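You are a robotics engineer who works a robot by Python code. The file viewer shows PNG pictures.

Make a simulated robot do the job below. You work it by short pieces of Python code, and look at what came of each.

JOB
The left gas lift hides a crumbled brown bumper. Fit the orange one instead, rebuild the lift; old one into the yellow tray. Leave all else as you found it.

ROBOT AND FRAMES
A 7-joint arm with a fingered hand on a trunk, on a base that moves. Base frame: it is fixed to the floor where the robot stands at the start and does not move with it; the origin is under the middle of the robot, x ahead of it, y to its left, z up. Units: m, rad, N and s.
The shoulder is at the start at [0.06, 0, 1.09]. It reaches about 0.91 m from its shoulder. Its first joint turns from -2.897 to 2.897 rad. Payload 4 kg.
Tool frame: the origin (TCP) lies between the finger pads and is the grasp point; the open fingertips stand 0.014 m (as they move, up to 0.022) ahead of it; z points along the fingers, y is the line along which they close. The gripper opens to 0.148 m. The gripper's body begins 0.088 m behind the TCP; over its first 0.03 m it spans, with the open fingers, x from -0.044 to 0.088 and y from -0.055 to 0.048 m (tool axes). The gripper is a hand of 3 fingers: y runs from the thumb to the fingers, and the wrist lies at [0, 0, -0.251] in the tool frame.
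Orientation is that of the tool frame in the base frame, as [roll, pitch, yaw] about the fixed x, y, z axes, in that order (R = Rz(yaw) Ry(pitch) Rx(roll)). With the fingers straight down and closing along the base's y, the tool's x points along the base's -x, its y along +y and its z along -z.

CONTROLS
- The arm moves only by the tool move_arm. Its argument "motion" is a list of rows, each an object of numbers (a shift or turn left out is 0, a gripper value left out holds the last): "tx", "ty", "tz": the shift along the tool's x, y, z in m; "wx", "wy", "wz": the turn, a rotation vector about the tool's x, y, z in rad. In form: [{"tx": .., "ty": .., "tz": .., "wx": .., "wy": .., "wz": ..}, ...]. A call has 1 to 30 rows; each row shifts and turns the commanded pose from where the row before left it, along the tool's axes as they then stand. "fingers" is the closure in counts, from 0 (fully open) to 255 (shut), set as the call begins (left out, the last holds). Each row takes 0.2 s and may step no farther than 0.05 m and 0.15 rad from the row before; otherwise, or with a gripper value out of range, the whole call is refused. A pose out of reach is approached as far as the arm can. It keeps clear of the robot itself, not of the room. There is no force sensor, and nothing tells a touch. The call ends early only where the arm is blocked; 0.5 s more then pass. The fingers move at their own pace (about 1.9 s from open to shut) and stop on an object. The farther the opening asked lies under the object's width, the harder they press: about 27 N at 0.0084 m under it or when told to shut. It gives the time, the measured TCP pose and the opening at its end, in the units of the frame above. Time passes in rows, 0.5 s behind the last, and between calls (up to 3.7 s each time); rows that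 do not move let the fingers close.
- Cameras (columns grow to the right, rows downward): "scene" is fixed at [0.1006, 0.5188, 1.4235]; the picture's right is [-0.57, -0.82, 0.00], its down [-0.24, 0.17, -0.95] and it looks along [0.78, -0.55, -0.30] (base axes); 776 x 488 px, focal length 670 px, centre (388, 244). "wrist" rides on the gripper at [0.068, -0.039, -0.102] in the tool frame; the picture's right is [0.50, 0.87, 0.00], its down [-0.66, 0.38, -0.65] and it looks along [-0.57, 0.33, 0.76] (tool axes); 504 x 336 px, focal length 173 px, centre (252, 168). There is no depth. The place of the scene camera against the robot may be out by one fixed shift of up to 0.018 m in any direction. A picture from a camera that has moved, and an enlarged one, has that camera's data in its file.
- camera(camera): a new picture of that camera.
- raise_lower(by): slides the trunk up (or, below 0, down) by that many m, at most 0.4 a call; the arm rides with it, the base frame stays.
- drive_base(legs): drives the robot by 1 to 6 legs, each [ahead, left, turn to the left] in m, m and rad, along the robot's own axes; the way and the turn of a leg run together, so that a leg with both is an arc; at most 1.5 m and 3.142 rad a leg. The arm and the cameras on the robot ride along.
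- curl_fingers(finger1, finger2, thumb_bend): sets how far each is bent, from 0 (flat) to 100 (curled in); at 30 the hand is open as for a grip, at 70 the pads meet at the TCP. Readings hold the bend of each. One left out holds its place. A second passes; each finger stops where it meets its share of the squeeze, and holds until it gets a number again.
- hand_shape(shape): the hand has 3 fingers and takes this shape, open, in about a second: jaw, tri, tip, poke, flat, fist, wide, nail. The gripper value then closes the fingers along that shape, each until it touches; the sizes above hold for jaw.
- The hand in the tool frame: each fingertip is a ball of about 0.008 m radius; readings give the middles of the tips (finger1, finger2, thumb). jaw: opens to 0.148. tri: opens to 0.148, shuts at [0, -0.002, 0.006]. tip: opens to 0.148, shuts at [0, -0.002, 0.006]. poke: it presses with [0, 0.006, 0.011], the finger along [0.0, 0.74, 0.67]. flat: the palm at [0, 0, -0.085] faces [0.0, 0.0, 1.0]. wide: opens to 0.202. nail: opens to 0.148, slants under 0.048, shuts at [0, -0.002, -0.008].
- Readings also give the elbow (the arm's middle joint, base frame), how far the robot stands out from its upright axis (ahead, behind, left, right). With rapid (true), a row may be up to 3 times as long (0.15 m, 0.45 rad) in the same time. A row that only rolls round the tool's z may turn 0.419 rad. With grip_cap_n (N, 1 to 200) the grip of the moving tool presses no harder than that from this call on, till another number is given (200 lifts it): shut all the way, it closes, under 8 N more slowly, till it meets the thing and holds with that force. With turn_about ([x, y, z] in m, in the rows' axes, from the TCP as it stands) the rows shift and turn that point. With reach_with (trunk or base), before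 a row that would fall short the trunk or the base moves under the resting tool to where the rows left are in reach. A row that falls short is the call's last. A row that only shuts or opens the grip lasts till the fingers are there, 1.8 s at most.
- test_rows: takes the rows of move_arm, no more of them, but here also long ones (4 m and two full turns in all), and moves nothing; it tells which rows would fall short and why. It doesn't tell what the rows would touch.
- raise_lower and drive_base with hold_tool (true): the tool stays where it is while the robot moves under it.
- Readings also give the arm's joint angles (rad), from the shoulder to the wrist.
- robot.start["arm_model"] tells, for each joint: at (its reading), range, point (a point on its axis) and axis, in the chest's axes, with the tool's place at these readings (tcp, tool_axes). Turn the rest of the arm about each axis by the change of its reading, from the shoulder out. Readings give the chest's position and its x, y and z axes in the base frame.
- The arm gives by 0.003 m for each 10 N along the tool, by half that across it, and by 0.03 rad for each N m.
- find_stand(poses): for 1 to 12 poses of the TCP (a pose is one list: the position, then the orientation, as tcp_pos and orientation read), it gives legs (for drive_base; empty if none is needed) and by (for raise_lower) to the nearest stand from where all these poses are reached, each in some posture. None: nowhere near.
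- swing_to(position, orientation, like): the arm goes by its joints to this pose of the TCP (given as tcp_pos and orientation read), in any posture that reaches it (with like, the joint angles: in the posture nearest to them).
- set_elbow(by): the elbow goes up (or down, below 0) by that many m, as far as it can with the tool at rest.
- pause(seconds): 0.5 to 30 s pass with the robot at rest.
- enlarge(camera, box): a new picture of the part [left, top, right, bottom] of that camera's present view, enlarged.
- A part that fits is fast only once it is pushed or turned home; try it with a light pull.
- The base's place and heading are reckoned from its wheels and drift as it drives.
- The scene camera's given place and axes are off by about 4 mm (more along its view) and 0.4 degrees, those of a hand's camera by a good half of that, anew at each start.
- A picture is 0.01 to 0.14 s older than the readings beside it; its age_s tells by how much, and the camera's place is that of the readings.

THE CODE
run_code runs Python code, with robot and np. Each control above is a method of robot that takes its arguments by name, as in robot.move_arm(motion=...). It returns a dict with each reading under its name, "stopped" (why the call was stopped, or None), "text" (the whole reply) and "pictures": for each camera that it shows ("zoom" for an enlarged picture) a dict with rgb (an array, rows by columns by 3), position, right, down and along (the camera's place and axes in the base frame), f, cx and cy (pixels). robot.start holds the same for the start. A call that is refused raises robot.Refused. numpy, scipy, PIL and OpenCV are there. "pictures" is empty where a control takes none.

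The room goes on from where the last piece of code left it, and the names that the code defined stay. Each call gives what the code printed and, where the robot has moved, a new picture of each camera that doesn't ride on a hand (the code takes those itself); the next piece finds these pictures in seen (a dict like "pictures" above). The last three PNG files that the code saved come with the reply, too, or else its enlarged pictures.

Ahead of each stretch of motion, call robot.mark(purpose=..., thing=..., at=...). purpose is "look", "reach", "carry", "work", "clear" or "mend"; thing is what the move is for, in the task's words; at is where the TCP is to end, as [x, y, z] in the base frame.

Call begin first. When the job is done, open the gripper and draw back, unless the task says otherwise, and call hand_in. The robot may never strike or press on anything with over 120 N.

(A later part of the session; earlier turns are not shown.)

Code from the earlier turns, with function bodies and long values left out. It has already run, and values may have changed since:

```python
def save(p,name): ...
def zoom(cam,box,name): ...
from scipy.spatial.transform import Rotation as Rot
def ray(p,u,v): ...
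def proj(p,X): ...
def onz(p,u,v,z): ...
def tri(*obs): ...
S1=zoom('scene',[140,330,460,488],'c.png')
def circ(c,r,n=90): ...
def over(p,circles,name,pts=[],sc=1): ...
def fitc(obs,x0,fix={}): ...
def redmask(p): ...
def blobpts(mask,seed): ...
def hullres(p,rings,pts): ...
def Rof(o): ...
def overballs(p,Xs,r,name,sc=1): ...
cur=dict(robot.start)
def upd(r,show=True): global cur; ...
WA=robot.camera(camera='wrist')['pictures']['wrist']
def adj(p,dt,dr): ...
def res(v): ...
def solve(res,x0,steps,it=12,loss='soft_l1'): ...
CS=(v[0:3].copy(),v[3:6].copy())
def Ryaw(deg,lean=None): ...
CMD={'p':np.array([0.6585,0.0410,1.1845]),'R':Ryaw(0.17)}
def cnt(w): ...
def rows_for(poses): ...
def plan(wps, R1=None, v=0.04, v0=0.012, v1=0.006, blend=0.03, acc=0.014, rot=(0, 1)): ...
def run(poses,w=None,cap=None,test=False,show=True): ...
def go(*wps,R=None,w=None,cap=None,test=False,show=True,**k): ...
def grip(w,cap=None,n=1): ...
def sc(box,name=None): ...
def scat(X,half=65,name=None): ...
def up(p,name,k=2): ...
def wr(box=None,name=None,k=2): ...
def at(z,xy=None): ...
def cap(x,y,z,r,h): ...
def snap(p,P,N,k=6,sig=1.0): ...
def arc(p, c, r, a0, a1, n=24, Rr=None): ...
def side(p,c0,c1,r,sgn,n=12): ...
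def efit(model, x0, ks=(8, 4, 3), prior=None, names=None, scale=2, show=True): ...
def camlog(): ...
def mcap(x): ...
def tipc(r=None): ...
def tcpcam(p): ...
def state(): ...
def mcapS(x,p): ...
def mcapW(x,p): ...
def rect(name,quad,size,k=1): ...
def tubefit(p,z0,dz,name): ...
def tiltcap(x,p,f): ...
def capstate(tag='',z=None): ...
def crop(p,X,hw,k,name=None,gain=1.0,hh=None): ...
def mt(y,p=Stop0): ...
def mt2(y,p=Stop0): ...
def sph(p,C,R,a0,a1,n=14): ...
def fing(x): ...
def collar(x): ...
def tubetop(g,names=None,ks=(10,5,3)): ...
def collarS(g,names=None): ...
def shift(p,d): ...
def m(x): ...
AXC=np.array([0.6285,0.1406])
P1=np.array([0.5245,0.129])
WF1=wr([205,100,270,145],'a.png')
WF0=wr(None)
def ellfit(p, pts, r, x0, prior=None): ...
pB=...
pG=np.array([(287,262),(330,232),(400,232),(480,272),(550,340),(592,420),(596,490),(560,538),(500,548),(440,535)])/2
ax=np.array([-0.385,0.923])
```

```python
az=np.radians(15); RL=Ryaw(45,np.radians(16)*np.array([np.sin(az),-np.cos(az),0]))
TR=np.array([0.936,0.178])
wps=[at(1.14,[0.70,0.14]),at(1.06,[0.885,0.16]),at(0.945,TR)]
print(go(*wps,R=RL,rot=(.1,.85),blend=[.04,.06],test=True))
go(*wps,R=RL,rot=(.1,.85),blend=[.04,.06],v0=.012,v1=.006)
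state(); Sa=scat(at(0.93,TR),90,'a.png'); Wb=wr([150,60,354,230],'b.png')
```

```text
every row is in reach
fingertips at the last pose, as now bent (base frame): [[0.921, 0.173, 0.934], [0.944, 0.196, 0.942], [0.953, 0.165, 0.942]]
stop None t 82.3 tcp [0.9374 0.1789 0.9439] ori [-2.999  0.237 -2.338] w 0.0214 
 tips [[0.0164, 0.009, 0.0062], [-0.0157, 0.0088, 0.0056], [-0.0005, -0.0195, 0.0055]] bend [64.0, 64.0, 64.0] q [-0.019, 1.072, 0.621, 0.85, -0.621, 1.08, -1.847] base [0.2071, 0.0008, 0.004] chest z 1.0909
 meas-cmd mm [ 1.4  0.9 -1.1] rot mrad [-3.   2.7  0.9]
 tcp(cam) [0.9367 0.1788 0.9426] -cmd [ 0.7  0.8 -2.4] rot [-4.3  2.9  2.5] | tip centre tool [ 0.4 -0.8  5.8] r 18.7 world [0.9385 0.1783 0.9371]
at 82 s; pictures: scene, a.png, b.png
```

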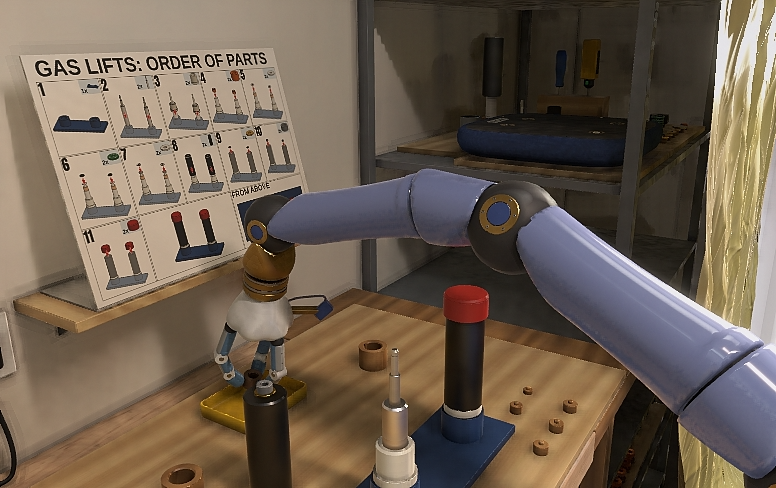

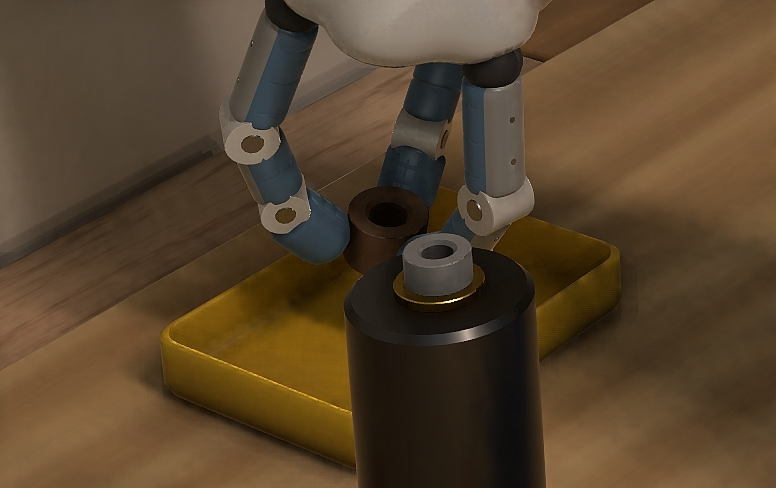

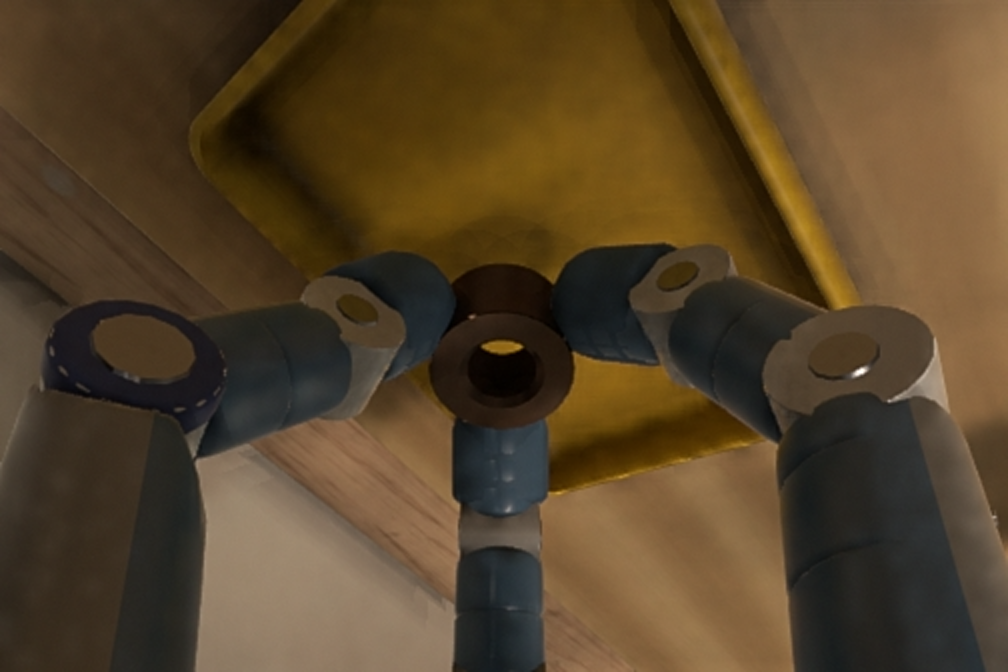

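```python
nrm=np.array([.923,.385]); tan=np.array([-.385,.923])
for nm,u,v_ in[('near rim in',680,25),('near rim in',820,290),('far rim',260,225),('far rim',430,390),('left rim',650,475),('right rim',270,50)]:
    X=onz(Wb,u/2,v_/2,0.912); print(nm,X.round(3),'n',((X[:2]-cur['tcp_pos'][:2])@nrm).round(4),'t',((X[:2]-cur['tcp_pos'][:2])@tan).round(4))
print(onz(Sa,165,333,.912),onz(Sa,163,388,.8925))
```

```text
near rim in [0.902 0.133 0.912] n -0.0504 t -0.0285
near rim in [0.88  0.185 0.912] n -0.0508 t 0.0281
far rim [0.997 0.156 0.912] n 0.0458 t -0.0438
far rim [0.973 0.209 0.912] n 0.0448 t 0.0138
left rim [0.919 0.243 0.912] n 0.008 t 0.0663
right rim [0.974 0.123 0.912] n 0.0119 t -0.0654
[0.95509045 0.2506572  0.912     ] [0.95438316 0.25332218 0.8925    ]
at 82 s; pictures: none, as the robot has not moved
```

```python
TR2=TR+nrm*0.005
go(at(0.922,TR2),v0=.008,v1=.003)
robot.mark(purpose='clear',thing='crumbled brown bumper',at=list(at(1.0,TR2)))
grip(0.037,cap=25)
state(); Wb=wr([150,60,354,230],'b.png')
OR=np.array([0.6105,0.2555])
robot.mark(purpose='reach',thing='orange bumper',at=list(at(0.912,OR)))
wps=[at(0.97,TR2+[-.005,0]),at(1.11,[0.86,0.19]),at(1.135,[0.74,0.24]),at(1.10,OR+[0.01,0.003]),at(0.945,OR)]
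ps=plan(wps,Ryaw(0),rot=(.08,.65),blend=[.03,.05,.05,.05],v0=.008,v1=.008)
for p_,_ in ps: print(p_.round(3),end='')
print(run(ps,test=True))
```

```text
stop None t 83.3 tcp [0.941  0.1799 0.9215] ori [-2.999  0.237 -2.338] w 0.0214 
 tips [[0.0164, 0.009, 0.0062], [-0.0157, 0.0088, 0.0056], [-0.0005, -0.0195, 0.0055]] bend [64.0, 64.0, 64.0] q [-0.028, 1.115, 0.609, 0.829, -0.628, 1.054, -1.85] base [0.2071, 0.0008, 0.004] chest z 1.0909
 meas-cmd mm [ 0.4 -0.  -0.5] rot mrad [-3.   2.7  0.9]
stop None t 84.7 tcp [0.941  0.18   0.9216] ori [-2.999  0.237 -2.338] w 0.0346 
 tips [[0.0229, 0.0132, 0.0064], [-0.0226, 0.0128, 0.0061], [0.0002, -0.0263, 0.0053]] bend [60.0, 60.0, 61.0] q [-0.028, 1.115, 0.609, 0.829, -0.628, 1.054, -1.85] base [0.2071, 0.0008, 0.004] chest z 1.0909
 meas-cmd mm [ 0.4  0.1 -0.4] rot mrad [-3.   2.7  0.9]
 tcp(cam) [0.9438 0.1787 0.9214] -cmd [ 3.2 -1.2 -0.6] rot [-3.3  4.4  0.7] | tip centre tool [ 0.3 -0.1  5.9] r 26.2 world [0.9453 0.1789 0.9156]
[0.939 0.18  0.936][0.934 0.18  0.963][0.92  0.182 0.998][0.902 0.184 1.032][0.884 0.187 1.066][0.86  0.192 1.096][0.829 0.203 1.115][0.794 0.218 1.124][0.758 0.231 1.129][0.721 0.242 1.127][0.684 0.249 1.119][0.648 0.254 1.105][0.623 0.257 1.077][0.617 0.257 1.039][0.614 0.257 1.004][0.613 0.256 0.976][0.611 0.256 0.957][0.61  0.256 0.945]every row is in reach
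fingertips at the last pose, as now bent (base frame): [[0.589, 0.269, 0.939], [0.635, 0.269, 0.939], [0.612, 0.23, 0.939]]
at 85 s; pictures: scene, b.png
```

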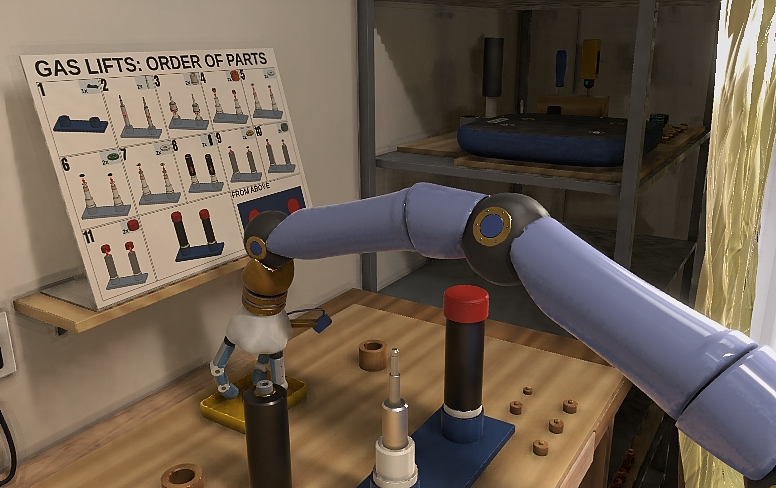

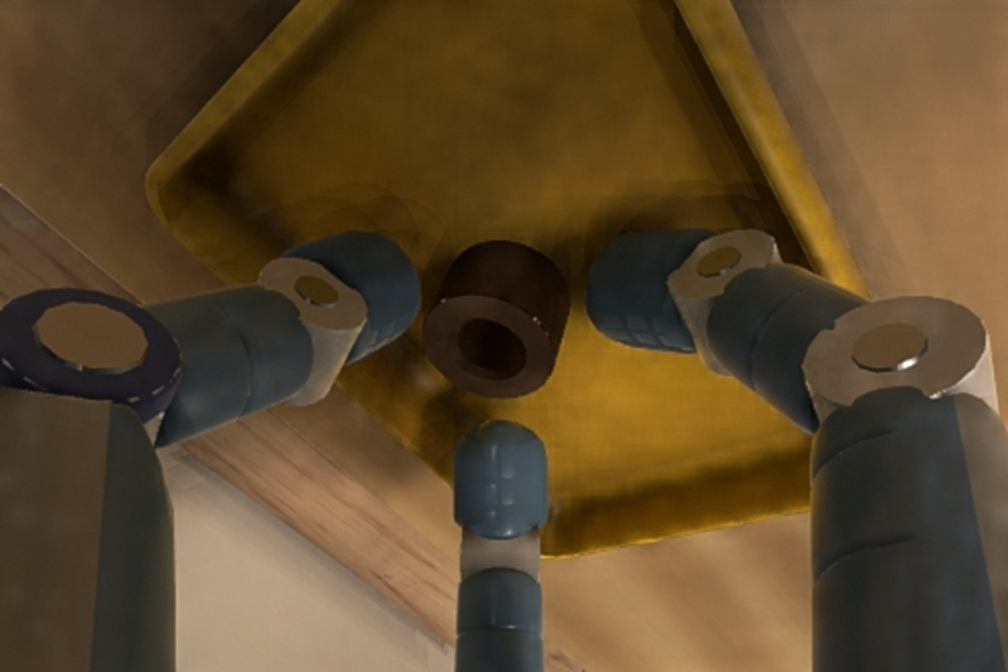

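```python
run(ps,w=0.046)
state(); Wb=wr([200,85,304,190],'a.png')
pw=wr(); t,R=tcpcam(pw)
xo=efit(lambda x:[(Wb,arc(Wb,[x[0],x[1],x[2]],.0135,70,290,30)),(Wb,arc(Wb,[x[0],x[1],x[2]-.0175],.0135,-60,60))],[.6119,.2549,.9103],ks=(14,6,3),names=['b.png'])
print('orange in tool',(R.T@(xo-t)*1000).round(1),'world rel',((xo-t)*1000).round(1)); Stray=scat(at(.91,TR),65,'c.png')
```

```text
stop None t 88.8 tcp [0.612  0.2557 0.9435] ori [-3.141e+00  3.000e-03  3.141e+00] w 0.0437 
 tips [[0.0271, 0.0151, 0.0068], [-0.0267, 0.0147, 0.0076], [-0.0002, -0.0315, 0.006]] bend [58.0, 58.0, 58.0] q [-0.129, 0.473, 0.63, 1.906, -0.358, 0.874, -0.628] base [0.2071, 0.0008, 0.004] chest z 1.0903
 meas-cmd mm [ 1.5  0.2 -1.5] rot mrad [-0.6 -3.  -0.6]
 tcp(cam) [0.6114 0.2554 0.9443] -cmd [ 0.9 -0.1 -0.7] rot [ 1.  -1.3 -1.4] | tip centre tool [ 0.3 -0.5  6.8] r 31.0 world [0.6111 0.2549 0.9375]
 fit [0.61119 0.25738 0.90986] med res px 0.02 p80 0.27
orange in tool [ 0.3  2.  34.4] world rel [ -0.2   2.  -34.4]
at 89 s; pictures: scene, a.png, b.png, c.png
```

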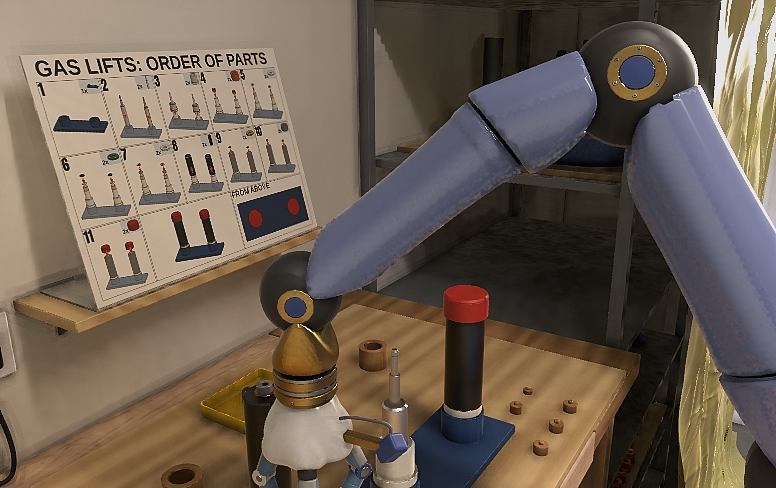

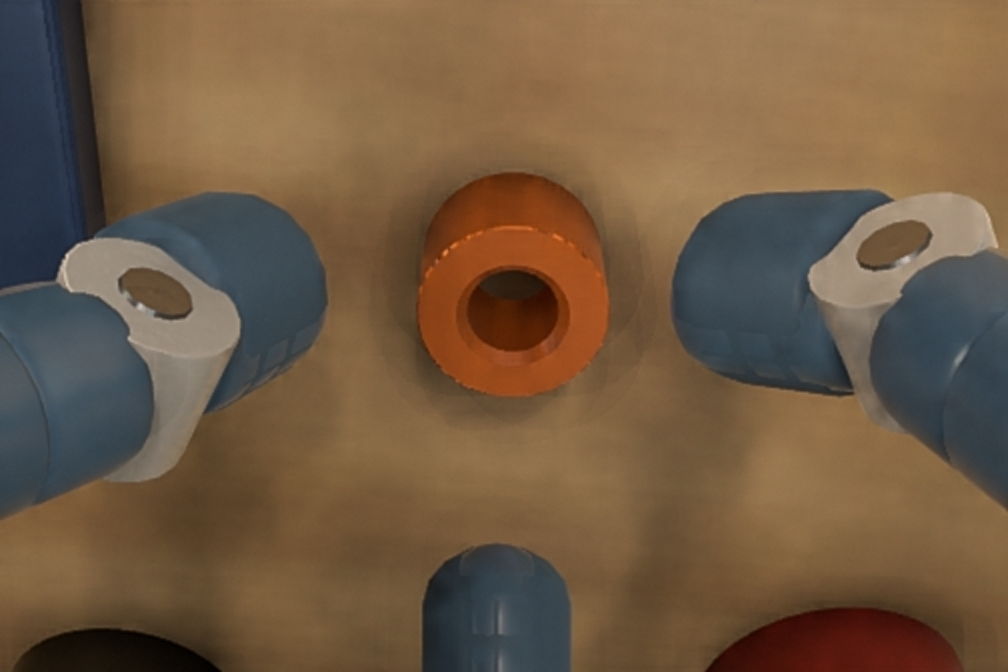

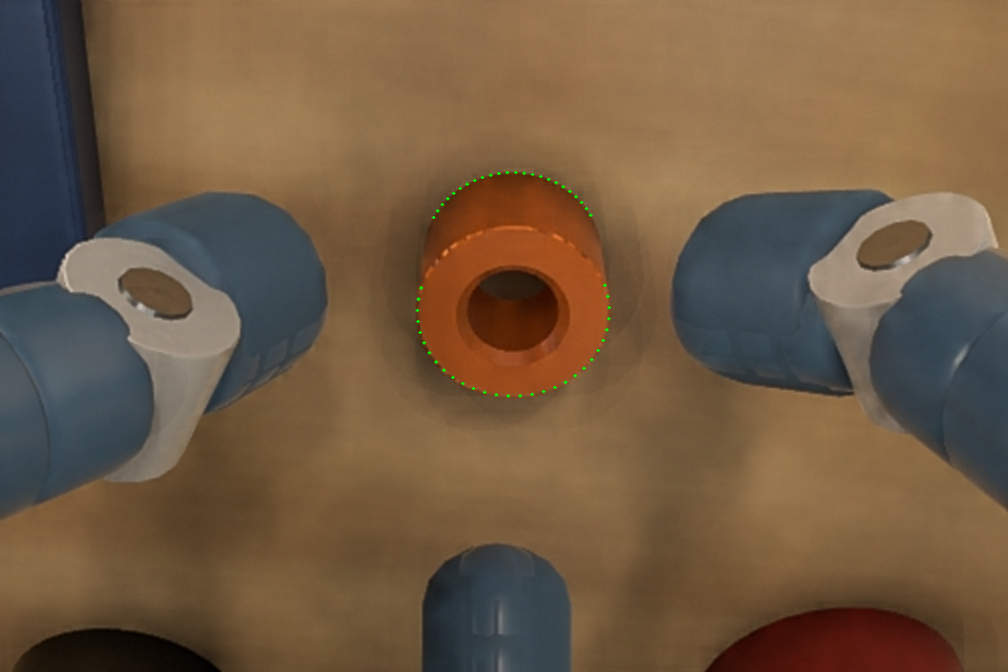

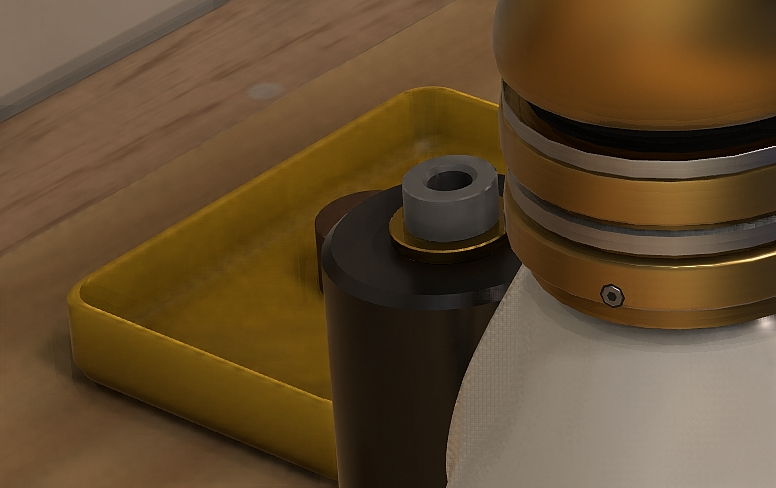

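```python
OR2=OR+[0,0.0018]
go(at(0.9118,OR2),w=0.038,v0=.008,v1=.003)
grip(0,cap=6)
state(); Wb=wr([200,105,304,200],'c.png')
robot.mark(purpose='carry',thing='orange bumper',at=list(at(1.053,AXC)))
AXC=np.array([0.6280,0.1412])
go(at(1.155,OR2),at(1.15,AXC),at(1.126,AXC),R=Ryaw(45),rot=(.35,.92),blend=[.05,.018],v0=.008,v1=.004)
state(); Sa=scat(at(1.11),65,'a.png'); Wb=wr([200,105,304,200],'b.png')
```

```text
stop None t 89.9 tcp [0.613  0.2568 0.9112] ori [-3.141e+00  3.000e-03  3.141e+00] w 0.0373 
 tips [[0.0236, 0.0144, 0.0063], [-0.0229, 0.013, 0.006], [0.0003, -0.0267, 0.0054]] bend [60.0, 60.0, 60.0] q [-0.162, 0.532, 0.593, 1.93, -0.407, 0.799, -0.588] base [0.2071, 0.0008, 0.004] chest z 1.0903
 meas-cmd mm [ 2.5 -0.5 -0.6] rot mrad [-0.6 -3.  -0.6]
stop None t 91.4 tcp [0.6131 0.257  0.911 ] ori [-3.141e+00  3.000e-03  3.141e+00] w 0.024 
 tips [[0.0165, 0.0101, 0.005], [-0.0148, 0.0095, 0.0053], [-0.0001, -0.018, 0.0056]] bend [64.0, 65.0, 64.0] q [-0.162, 0.532, 0.592, 1.93, -0.407, 0.798, -0.588] base [0.2071, 0.0008, 0.004] chest z 1.0903
 meas-cmd mm [ 2.6 -0.3 -0.8] rot mrad [-0.6 -3.  -0.6]
 tcp(cam) [0.6116 0.2578 0.9127] -cmd [1.1 0.5 0.9] rot [ 1.1 -0.8 -0.1] | tip centre tool [1.  0.3 5.3] r 18.3 world [0.6105 0.2581 0.9074]
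stop None t 94.4 tcp [0.6286 0.1423 1.1252] ori [ 3.140e+00  3.000e-03 -2.356e+00] w 0.0236 
 tips [[0.0165, 0.0101, 0.005], [-0.0155, 0.0095, 0.0055], [-0.0001, -0.018, 0.0056]] bend [64.0, 65.0, 64.0] q [0.302, 0.113, 0.73, 1.733, -0.077, 1.321, -1.911] base [0.2071, 0.0008, 0.004] chest z 1.0903
 meas-cmd mm [ 0.6  1.1 -0.8] rot mrad [ 3.2 -1.   0.2]
 tcp(cam) [0.6307 0.1417 1.1265] -cmd [2.7 0.5 0.5] rot [ 2.5  0.2 -0.4] | tip centre tool [0.7 0.5 5.4] r 18.5 world [0.6299 0.1416 1.1211]
at 94 s; pictures: scene, c.png, a.png, b.png
```

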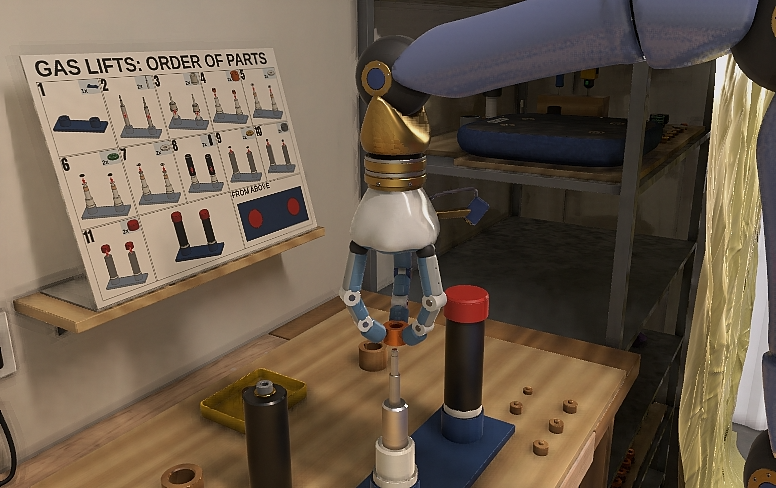

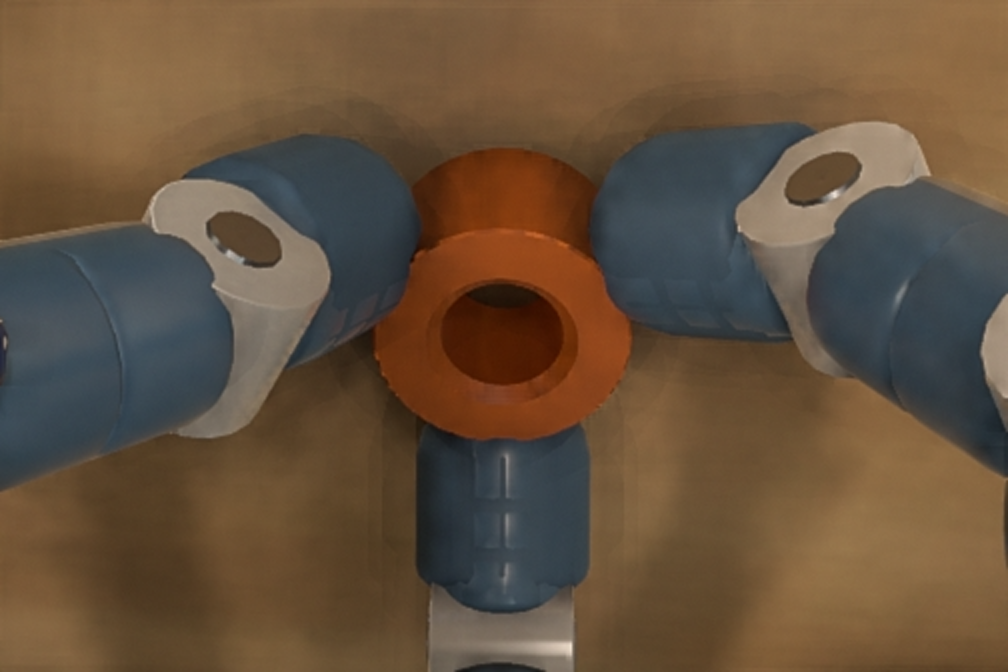

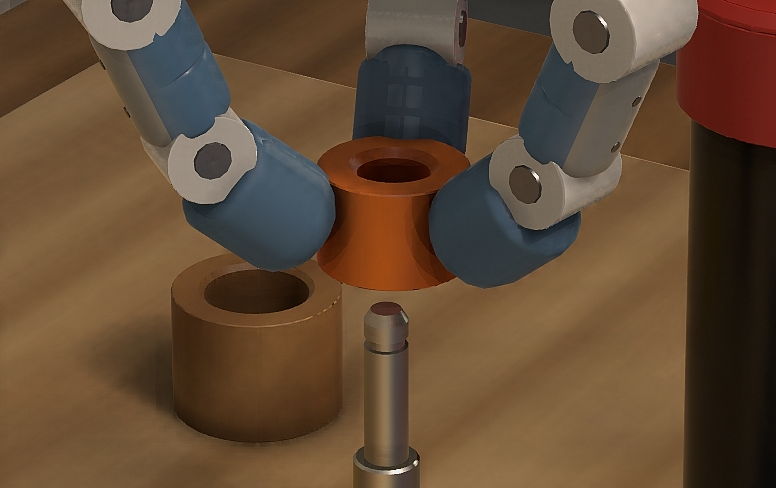

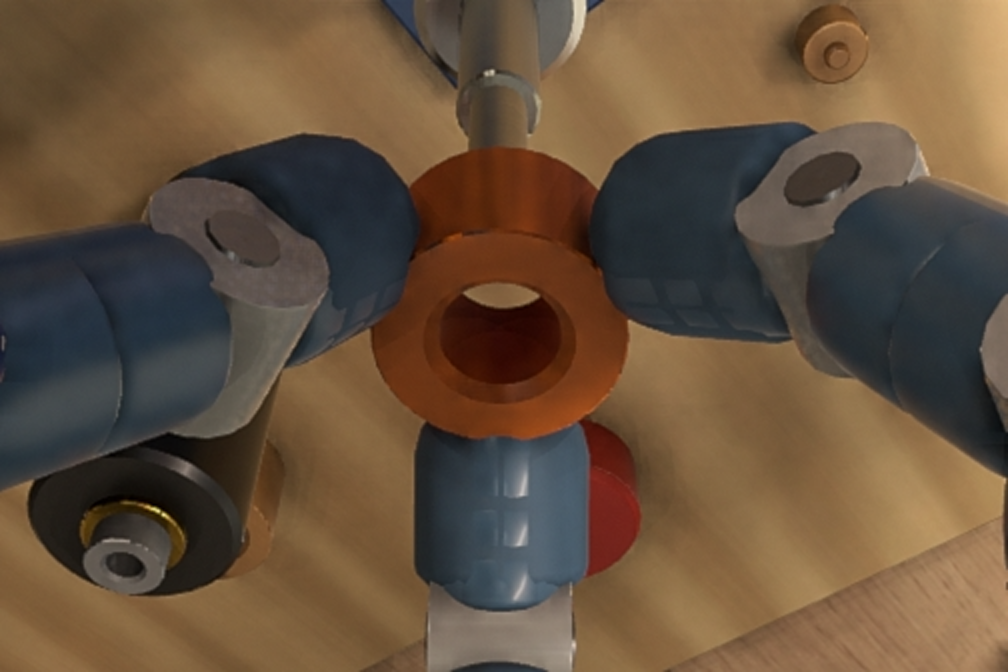

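```python
AXC=AXC+[0.0004,0.0011]
go(at(1.112,AXC),at(1.078,AXC),v=0.008,v0=0.005,v1=0.005,blend=0.005)
state(); Sa=scat(at(1.07),65,'a.png'); Wb=wr([200,105,304,200],'b.png')
```

```text
stop None t 96.1 tcp [0.6297 0.1425 1.0768] ori [ 3.140e+00  2.000e-03 -2.356e+00] w 0.0236 
 tips [[0.0168, 0.0088, 0.0048], [-0.0157, 0.0091, 0.0051], [0.0002, -0.0196, 0.006]] bend [64.0, 65.0, 64.0] q [0.283, 0.155, 0.723, 1.848, -0.108, 1.178, -1.878] base [0.2071, 0.0008, 0.004] chest z 1.0903
 meas-cmd mm [ 1.3  0.2 -1.2] rot mrad [ 2.5 -0.3  0.2]
 tcp(cam) [0.63   0.1426 1.0776] -cmd [ 1.6  0.3 -0.4] rot [ 2.3 -1.   0.3] | tip centre tool [ 0.5 -0.7  5.3] r 18.9 world [0.6302 0.1418 1.0723]
at 96 s; pictures: scene, a.png, b.png
```

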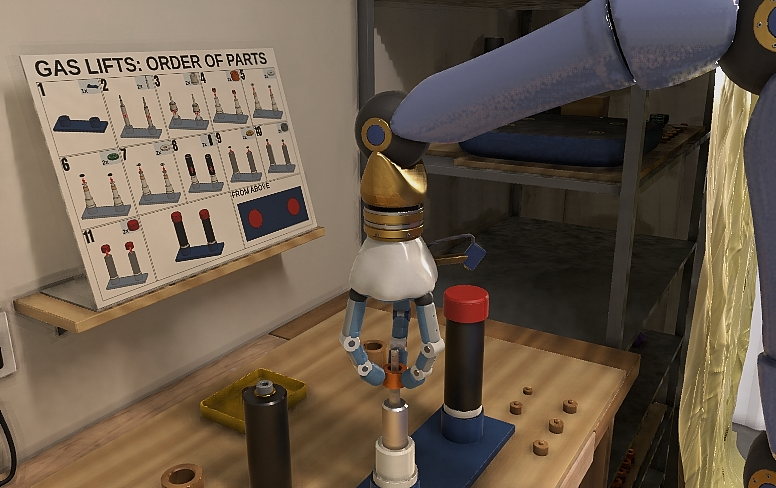

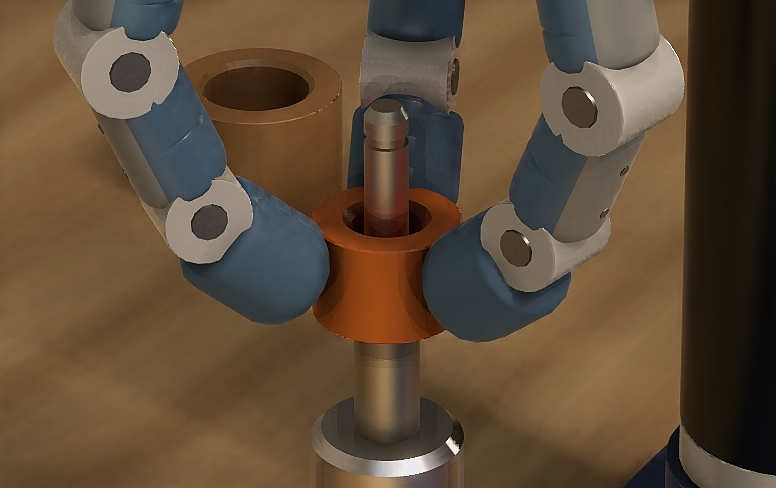

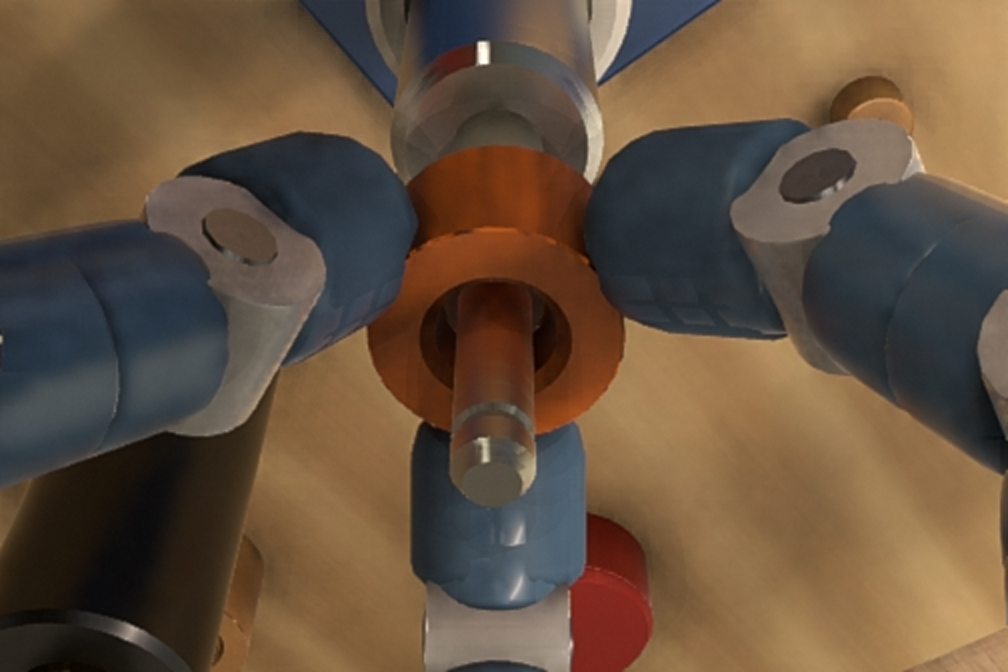

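```python
go(at(1.0532,AXC),v=0.009,v0=0.005,v1=0.002)
state()
robot.mark(purpose='clear',thing='orange bumper',at=list(at(1.14,AXC)))
grip(0.045,cap=25)
Sa=scat(at(1.055),65,'a.png')
go(at(1.135,AXC),at(1.14,[0.56,0.135]),blend=.018,v0=.01,v1=.015)
Sb=scat(at(1.06),70,'b.png')
for yaw in (53,-7):
  for T in ([0.4815,0.148,0.908],[0.4815,0.148,0.896],[0.51,0.09,0.9],[0.545,0.06,0.896]):
    print(yaw,T,robot.test_rows(motion=rows_for([(np.array(T),Ryaw(yaw))]))['text'].split('\n')[0:2])
```

```text
stop None t 97.1 tcp [0.6302 0.1424 1.0525] ori [-3.141e+00  2.000e-03 -2.356e+00] w 0.0236 
 tips [[0.0168, 0.0088, 0.0048], [-0.0142, 0.0092, 0.0056], [0.0002, -0.0196, 0.006]] bend [64.0, 65.0, 64.0] q [0.269, 0.185, 0.717, 1.897, -0.134, 1.107, -1.855] base [0.2071, 0.0008, 0.004] chest z 1.0904
 meas-cmd mm [ 1.8  0.1 -0.7] rot mrad [ 1.  -1.8  0.2]
 tcp(cam) [0.6295 0.143  1.0526] -cmd [ 1.1  0.7 -0.6] rot [ 0.3  1.4 -0.6] | tip centre tool [ 1.2 -1.1  5.5] r 18.5 world [0.6295 0.1414 1.0472]
stop None t 98.5 tcp [0.6315 0.1427 1.0509] ori [-3.141e+00  3.000e-03 -2.356e+00] w 0.0453 
 tips [[0.0265, 0.0144, 0.0066], [-0.0262, 0.0151, 0.0056], [-0.0002, -0.0303, 0.0065]] bend [58.0, 58.0, 58.0] q [0.271, 0.187, 0.716, 1.897, -0.136, 1.103, -1.855] base [0.2071, 0.0008, 0.004] chest z 1.0903
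 meas-cmd mm [ 3.1  0.4 -2.3] rot mrad [ 1.7 -2.5  0.2]
stop None t 100.1 tcp [0.5619 0.1339 1.1376] ori [-3.138  0.008 -2.356] w 0.0456 
 tips [[0.0265, 0.0144, 0.0066], [-0.0262, 0.0151, 0.0056], [-0.0002, -0.0303, 0.0065]] bend [58.0, 58.0, 58.0] q [0.321, -0.148, 0.665, 1.916, 0.094, 1.337, -2.037] base [0.2071, 0.0008, 0.004] chest z 1.0903
 meas-cmd mm [ 1.9 -1.1 -2.4] rot mrad [ 3.1 -8.2  0.2]
53 [0.4815, 0.148, 0.908] ['every row is in reach', 'fingertips at the last pose, as now bent (base frame): [[0.456, 0.137, 0.901], [0.487, 0.178, 0.901], [0.507, 0.13, 0.901]]']
53 [0.4815, 0.148, 0.896] ['every row is in reach', 'fingertips at the last pose, as now bent (base frame): [[0.456, 0.137, 0.889], [0.487, 0.178, 0.889], [0.507, 0.13, 0.889]]']
53 [0.51, 0.09, 0.9] ['every row is in reach', 'fingertips at the last pose, as now bent (base frame): [[0.484, 0.079, 0.893], [0.515, 0.12, 0.893], [0.536, 0.072, 0.893]]']
53 [0.545, 0.06, 0.896] ['every row is in reach', 'fingertips at the last pose, as now bent (base frame): [[0.519, 0.049, 0.889], [0.55, 0.09, 0.889], [0.57, 0.042, 0.889]]']
-7 [0.4815, 0.148, 0.908] ['every row is in reach', 'fingertips at the last pose, as now bent (base frame): [[0.459, 0.166, 0.901], [0.511, 0.16, 0.901], [0.48, 0.119, 0.901]]']
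-7 [0.4815, 0.148, 0.896] ['every row is in reach', 'fingertips at the last pose, as now bent (base frame): [[0.459, 0.166, 0.889], [0.511, 0.16, 0.889], [0.48, 0.119, 0.889]]']
-7 [0.51, 0.09, 0.9] ['every row is in reach', 'fingertips at the last pose, as now bent (base frame): [[0.488, 0.108, 0.893], [0.539, 0.102, 0.893], [0.508, 0.06, 0.893]]']
-7 [0.545, 0.06, 0.896] ['every row is in reach', 'fingertips at the last pose, as now bent (base frame): [[0.523, 0.078, 0.889], [0.574, 0.072, 0.889], [0.543, 0.03, 0.889]]']
at 100 s; pictures: scene, a.png, b.png
```

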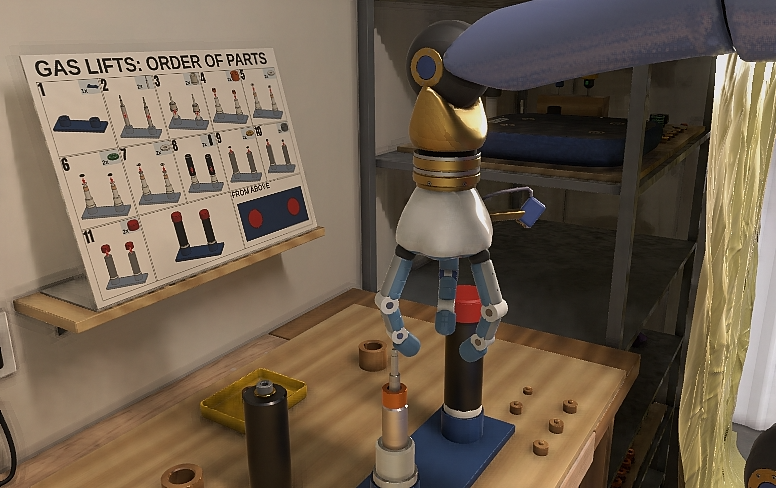

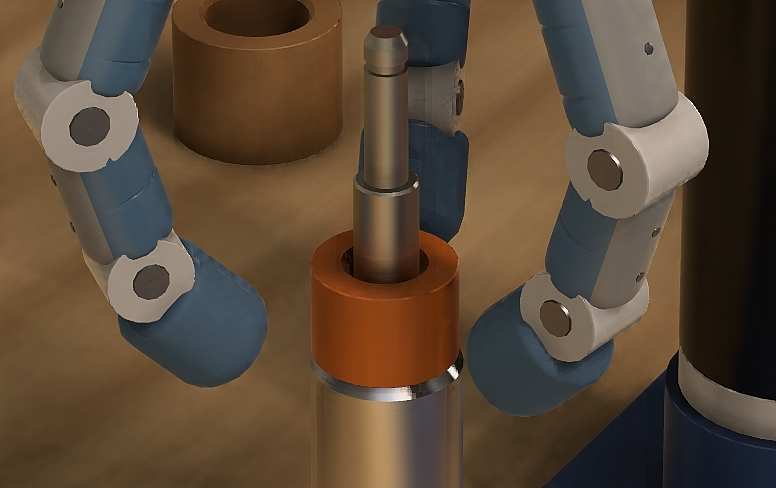

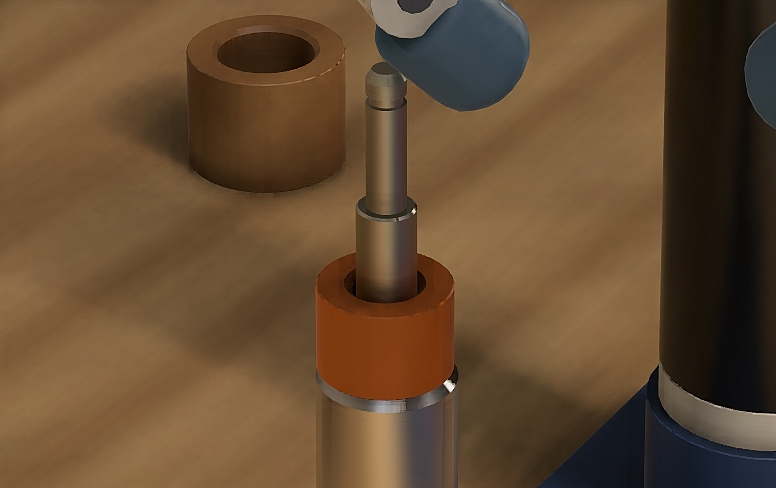

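```python
robot.mark(purpose='mend',thing='fallen washer at the edge',at=[0.483,0.149,0.915])
upd(robot.hand_shape(shape='poke'))
Sa=scat([0.56,0.135,1.16],110,'a.png'); Wp=wr(None,'b.png')
```

```text
stop None t 101.7 tcp [0.5618 0.1334 1.1371] ori [-3.141  0.004 -2.356] w 0.0004 
 tips [[0.0154, 0.0082, -0.03], [-0.0147, 0.0089, -0.0306], [0.0011, 0.0042, 0.005]] bend [78.0, 78.0, 93.0] q [0.321, -0.143, 0.667, 1.913, 0.093, 1.339, -2.035] base [0.2071, 0.0008, 0.004] chest z 1.0903
at 102 s; pictures: scene, a.png, b.png
```

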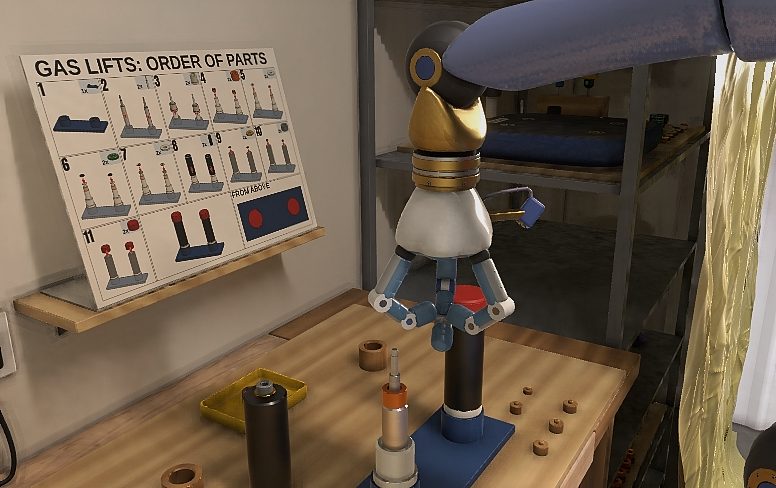

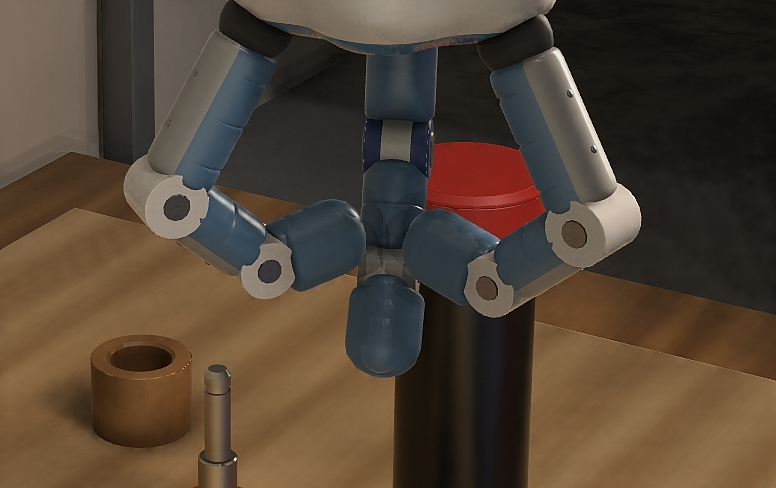

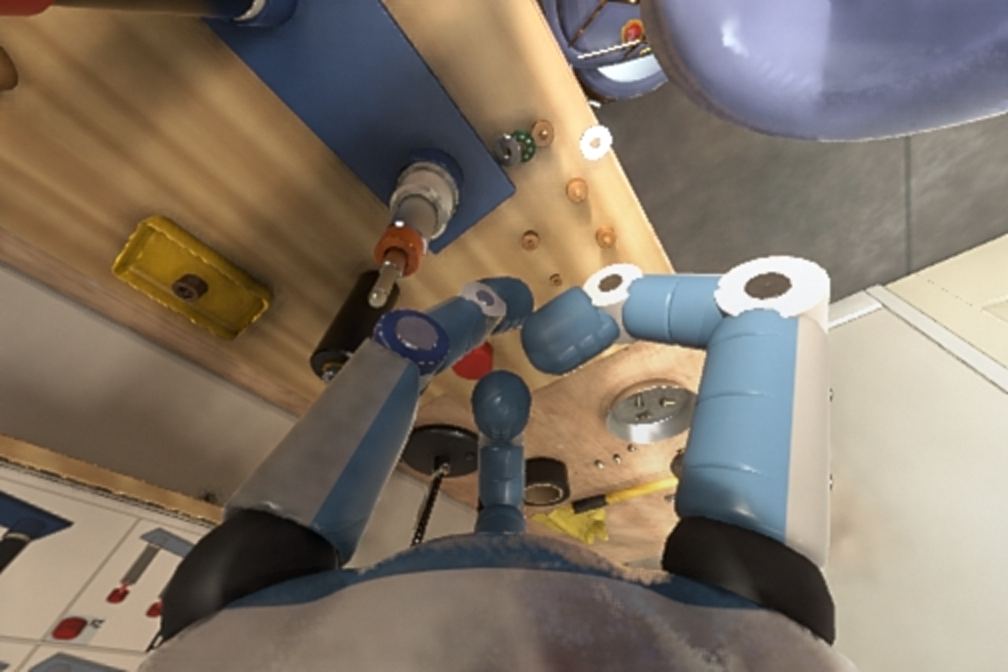

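```python
Wt=wr([225,120,295,180]); pw=wr(); t,R=tcpcam(pw); t=0.5*(t+cur['tcp_pos']); Sa=scat([0.56,0.135,1.135],65)
xt=efit(lambda x:[(Wt,sph(Wt,x[:3],.0107,-100,10)),(Wt,sph(Wt,x[:3],.0107,55,90,6)),(Sa,sph(Sa,x[:3],.0107,0,180))],t+R@[.001,.001,.008],ks=(14,8,4),names=['a.png','b.png'])
TH=R.T@(xt-t); print('thumb centre in tool',(TH*1000).round(1))
```

```text
fit [0.56039 0.13296 1.1302 ] med res px 0.7 p80 2.35
thumb centre in tool [0.8 1.2 6.9]
at 102 s; pictures: a.png, b.png
```

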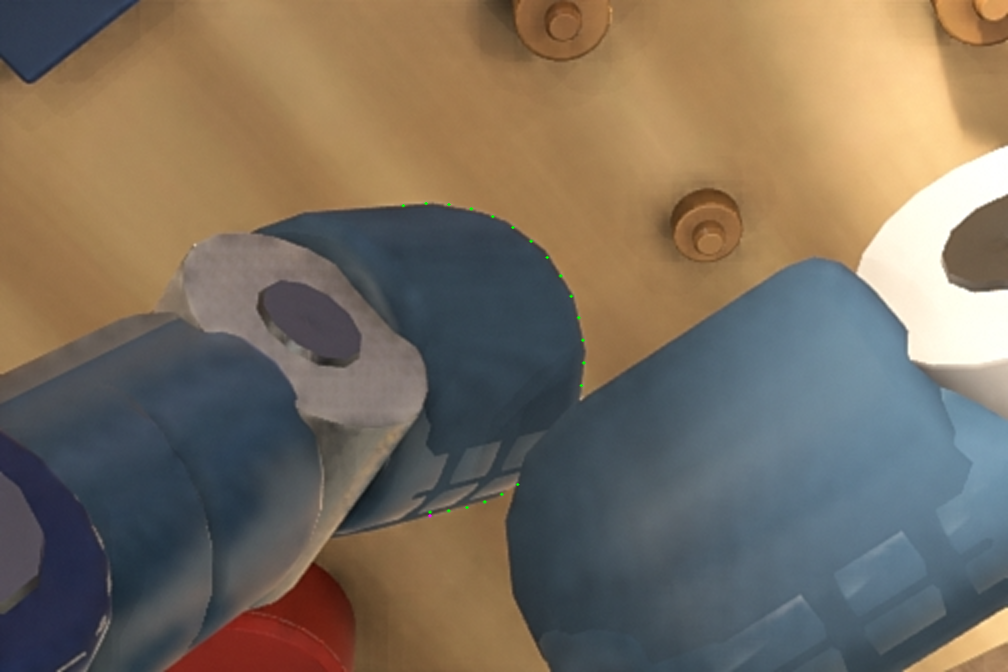

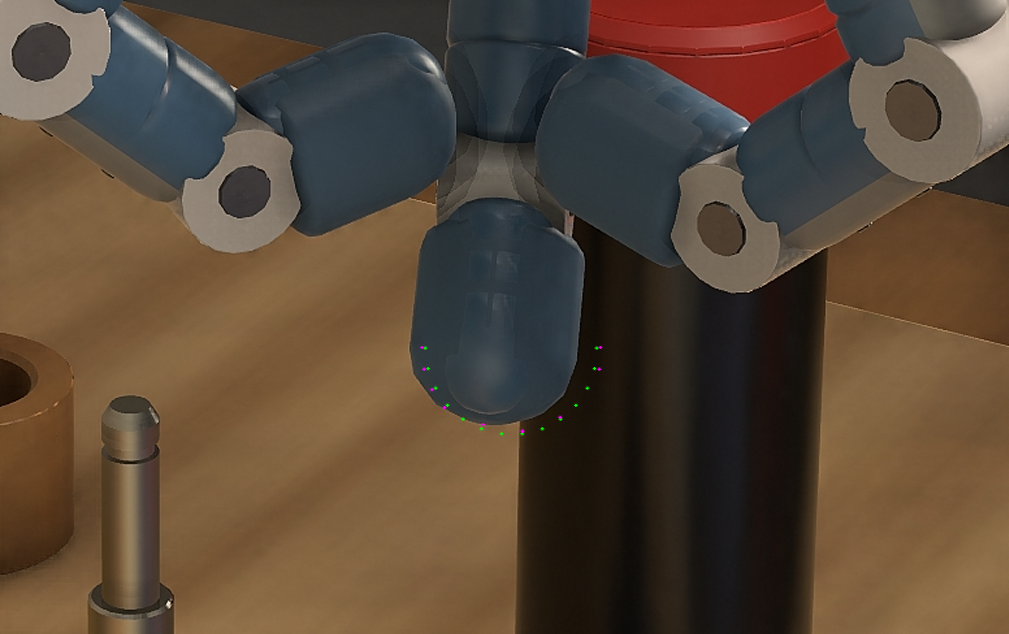

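```python
TH=np.array([0.0006,0.001,0.007])
O1=np.array([0.5258,0.128])
def nt(n,t_): return O1+n*nrm+t_*tan
def tont(X): d=np.array(X)[:2]-O1; return np.array([d@nrm,d@tan]).round(4)
A0=np.array([0.4818,0.1477])
go(at(1.09,[0.50,0.143]),at(0.99,A0),at(0.928,A0),R=Ryaw(35),rot=(0,.6),blend=[.04,.03],v0=.012,v1=.004)
state(); Wb=wr([205,95,299,175],'a.png')
def flat(p,g,r=.0135,h=.003,a=(70,290),names=None,z=None,ks=(14,6,3),near=(-50,50)):
    # flat disc: centre of its top face, from its outline; height free unless z is given
    def m(x):
        c=np.array([x[0],x[1],x[2] if z is None else z]); out=[(p,arc(p,c-[0,0,.0003],r,a0,a1,16)) for a0,a1 in (a if np.ndim(a)==2 else [a])]
        return out+([(p,arc(p,c-[0,0,h-.0004],r,*near,16))] if near else [])
    x=efit(m,g if z is None else g[:2],ks=ks,names=names); return x if z is None else np.r_[x,z]
pw=wr(); t,R=tcpcam(pw)
xa=flat(Wb,np.array([.4812,.1484,.895]),a=[(60,130),(-130,-60)],names=['b.png']); print('A rel thumb mm',((xa-(t+R@TH))*1000).round(1),tont(xa))
```

```text
stop None t 103.9 tcp [0.4827 0.1484 0.9273] ori [ 3.138e+00 -3.000e-03 -2.528e+00] w 0.0004 
 tips [[0.0175, 0.0103, -0.0323], [-0.0159, 0.0096, -0.032], [0.0, -0.0001, 0.006]] bend [78.0, 78.0, 89.0] q [0.323, 0.068, 0.937, 2.505, -0.087, 0.602, -1.496] base [0.207, 0.0008, 0.004] chest z 1.0903
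 meas-cmd mm [ 0.9  0.7 -0.7] rot mrad [1.2 4.5 2.7]
 tcp(cam) [0.4839 0.1476 0.9269] -cmd [ 2.1 -0.1 -1.1] rot [1.8 3.9 2. ] | tip centre tool [  0.6  18.8 -19.4] r 18.9 world [0.4726 0.1626 0.9464]
 fit [0.48196 0.14746 0.89653] med res px 0.46 p80 1.61
A rel thumb mm [ -0.8  -0.6 -23.3] [-0.033   0.0348]
at 104 s; pictures: scene, a.png, b.png
```

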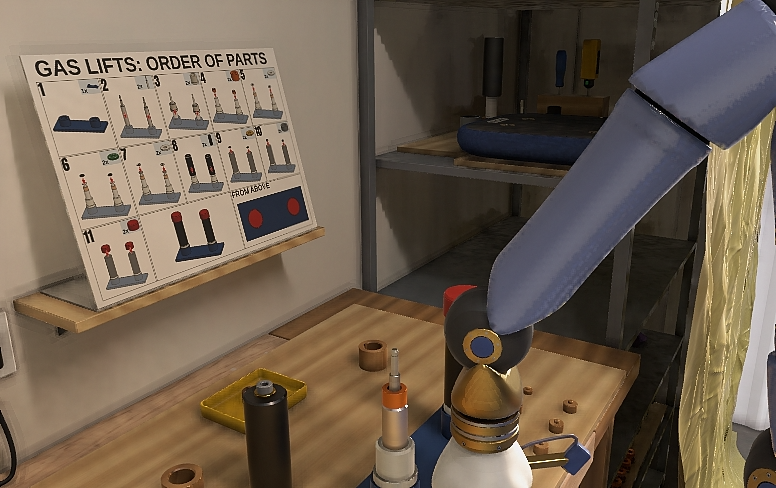

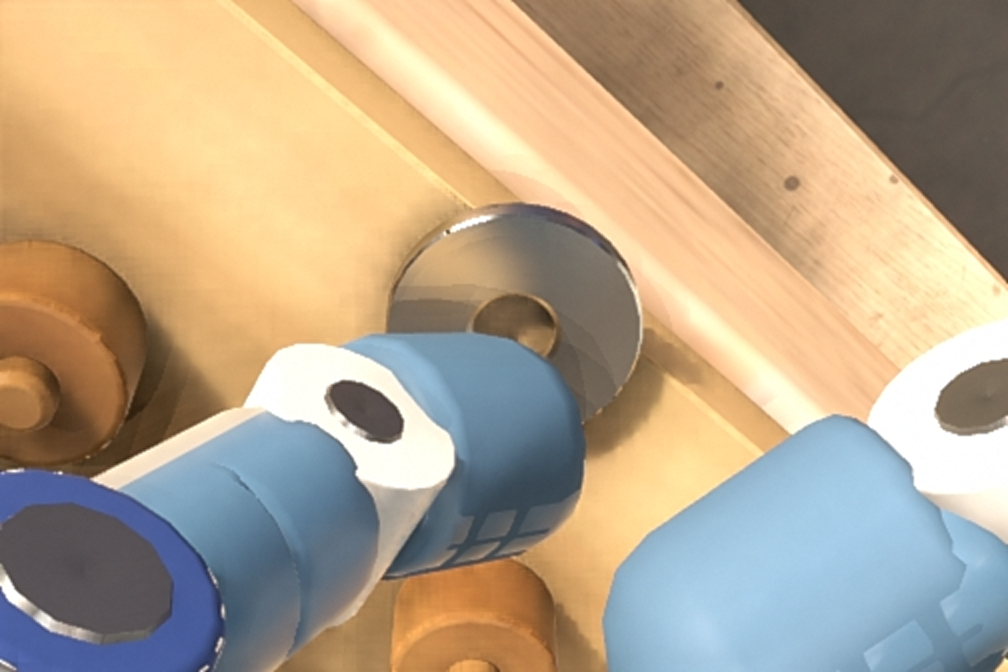

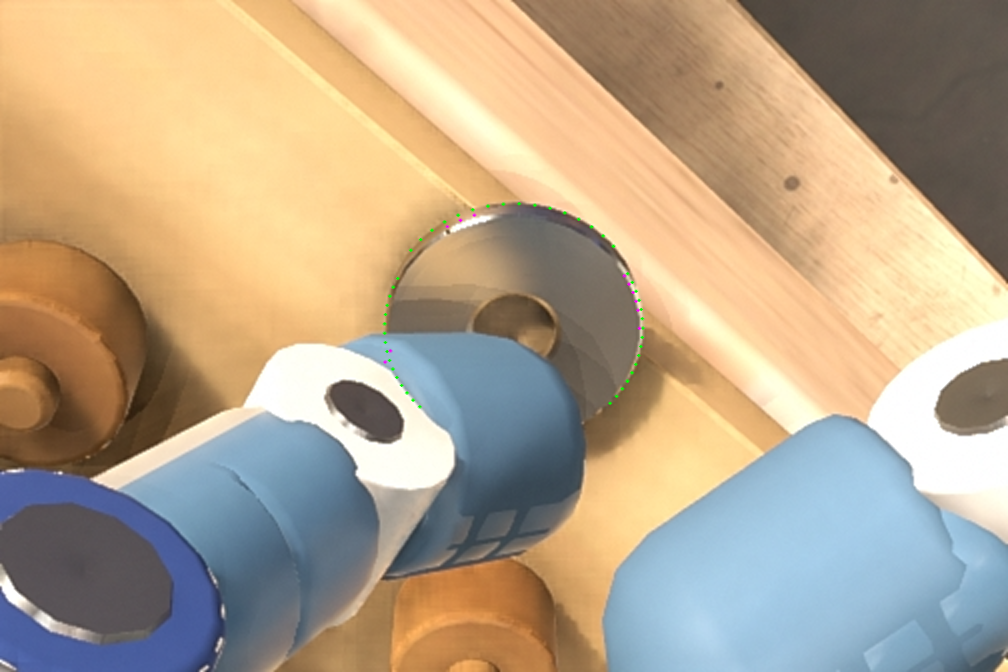

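```python
xt=efit(lambda x:[(Wb,sph(Wb,t+R@[x[0],x[1],.008],.0107,-95,60,24))],[0.0005,-0.003],ks=(14,8,4),names=['a.png'])
TH=np.array([xt[0],xt[1],.008])
xa=flat(Wb,np.array([.4812,.1484,.895]),a=[(60,85),(-125,-60)],z=.895); xa2=flat(Wb,np.array([.4812,.1484,.895]),a=[(60,85),(-125,-60)])
print('A rel thumb mm',((xa-(t+R@TH))*1000).round(1),((xa2-(t+R@TH))*1000).round(1),tont(xa),'edge',[tont(onz(Wb,u/2,v_/2,.892)) for u,v_ in[(222,0),(460,203),(760,458)]],'peg',tont(onz(Wb,18/2,401/2,.9075)))
```

```text
fit [ 0.00026 -0.00319] med res px 0.47 p80 0.81
 fit [0.48231 0.14806] med res px 0.41 p80 1.27
 fit [0.48199 0.14755 0.8963 ] med res px 0.45 p80 1.48
A rel thumb mm [ -3.1   3.2 -23.8] [ -3.5   2.7 -22.5] [-0.0324  0.0353] edge [array([-0.0388, -0.0071]), array([-0.0386,  0.0223]), array([-0.0385,  0.0685])] peg [ 0.0009 -0.0009]
at 104 s; pictures: a.png
```

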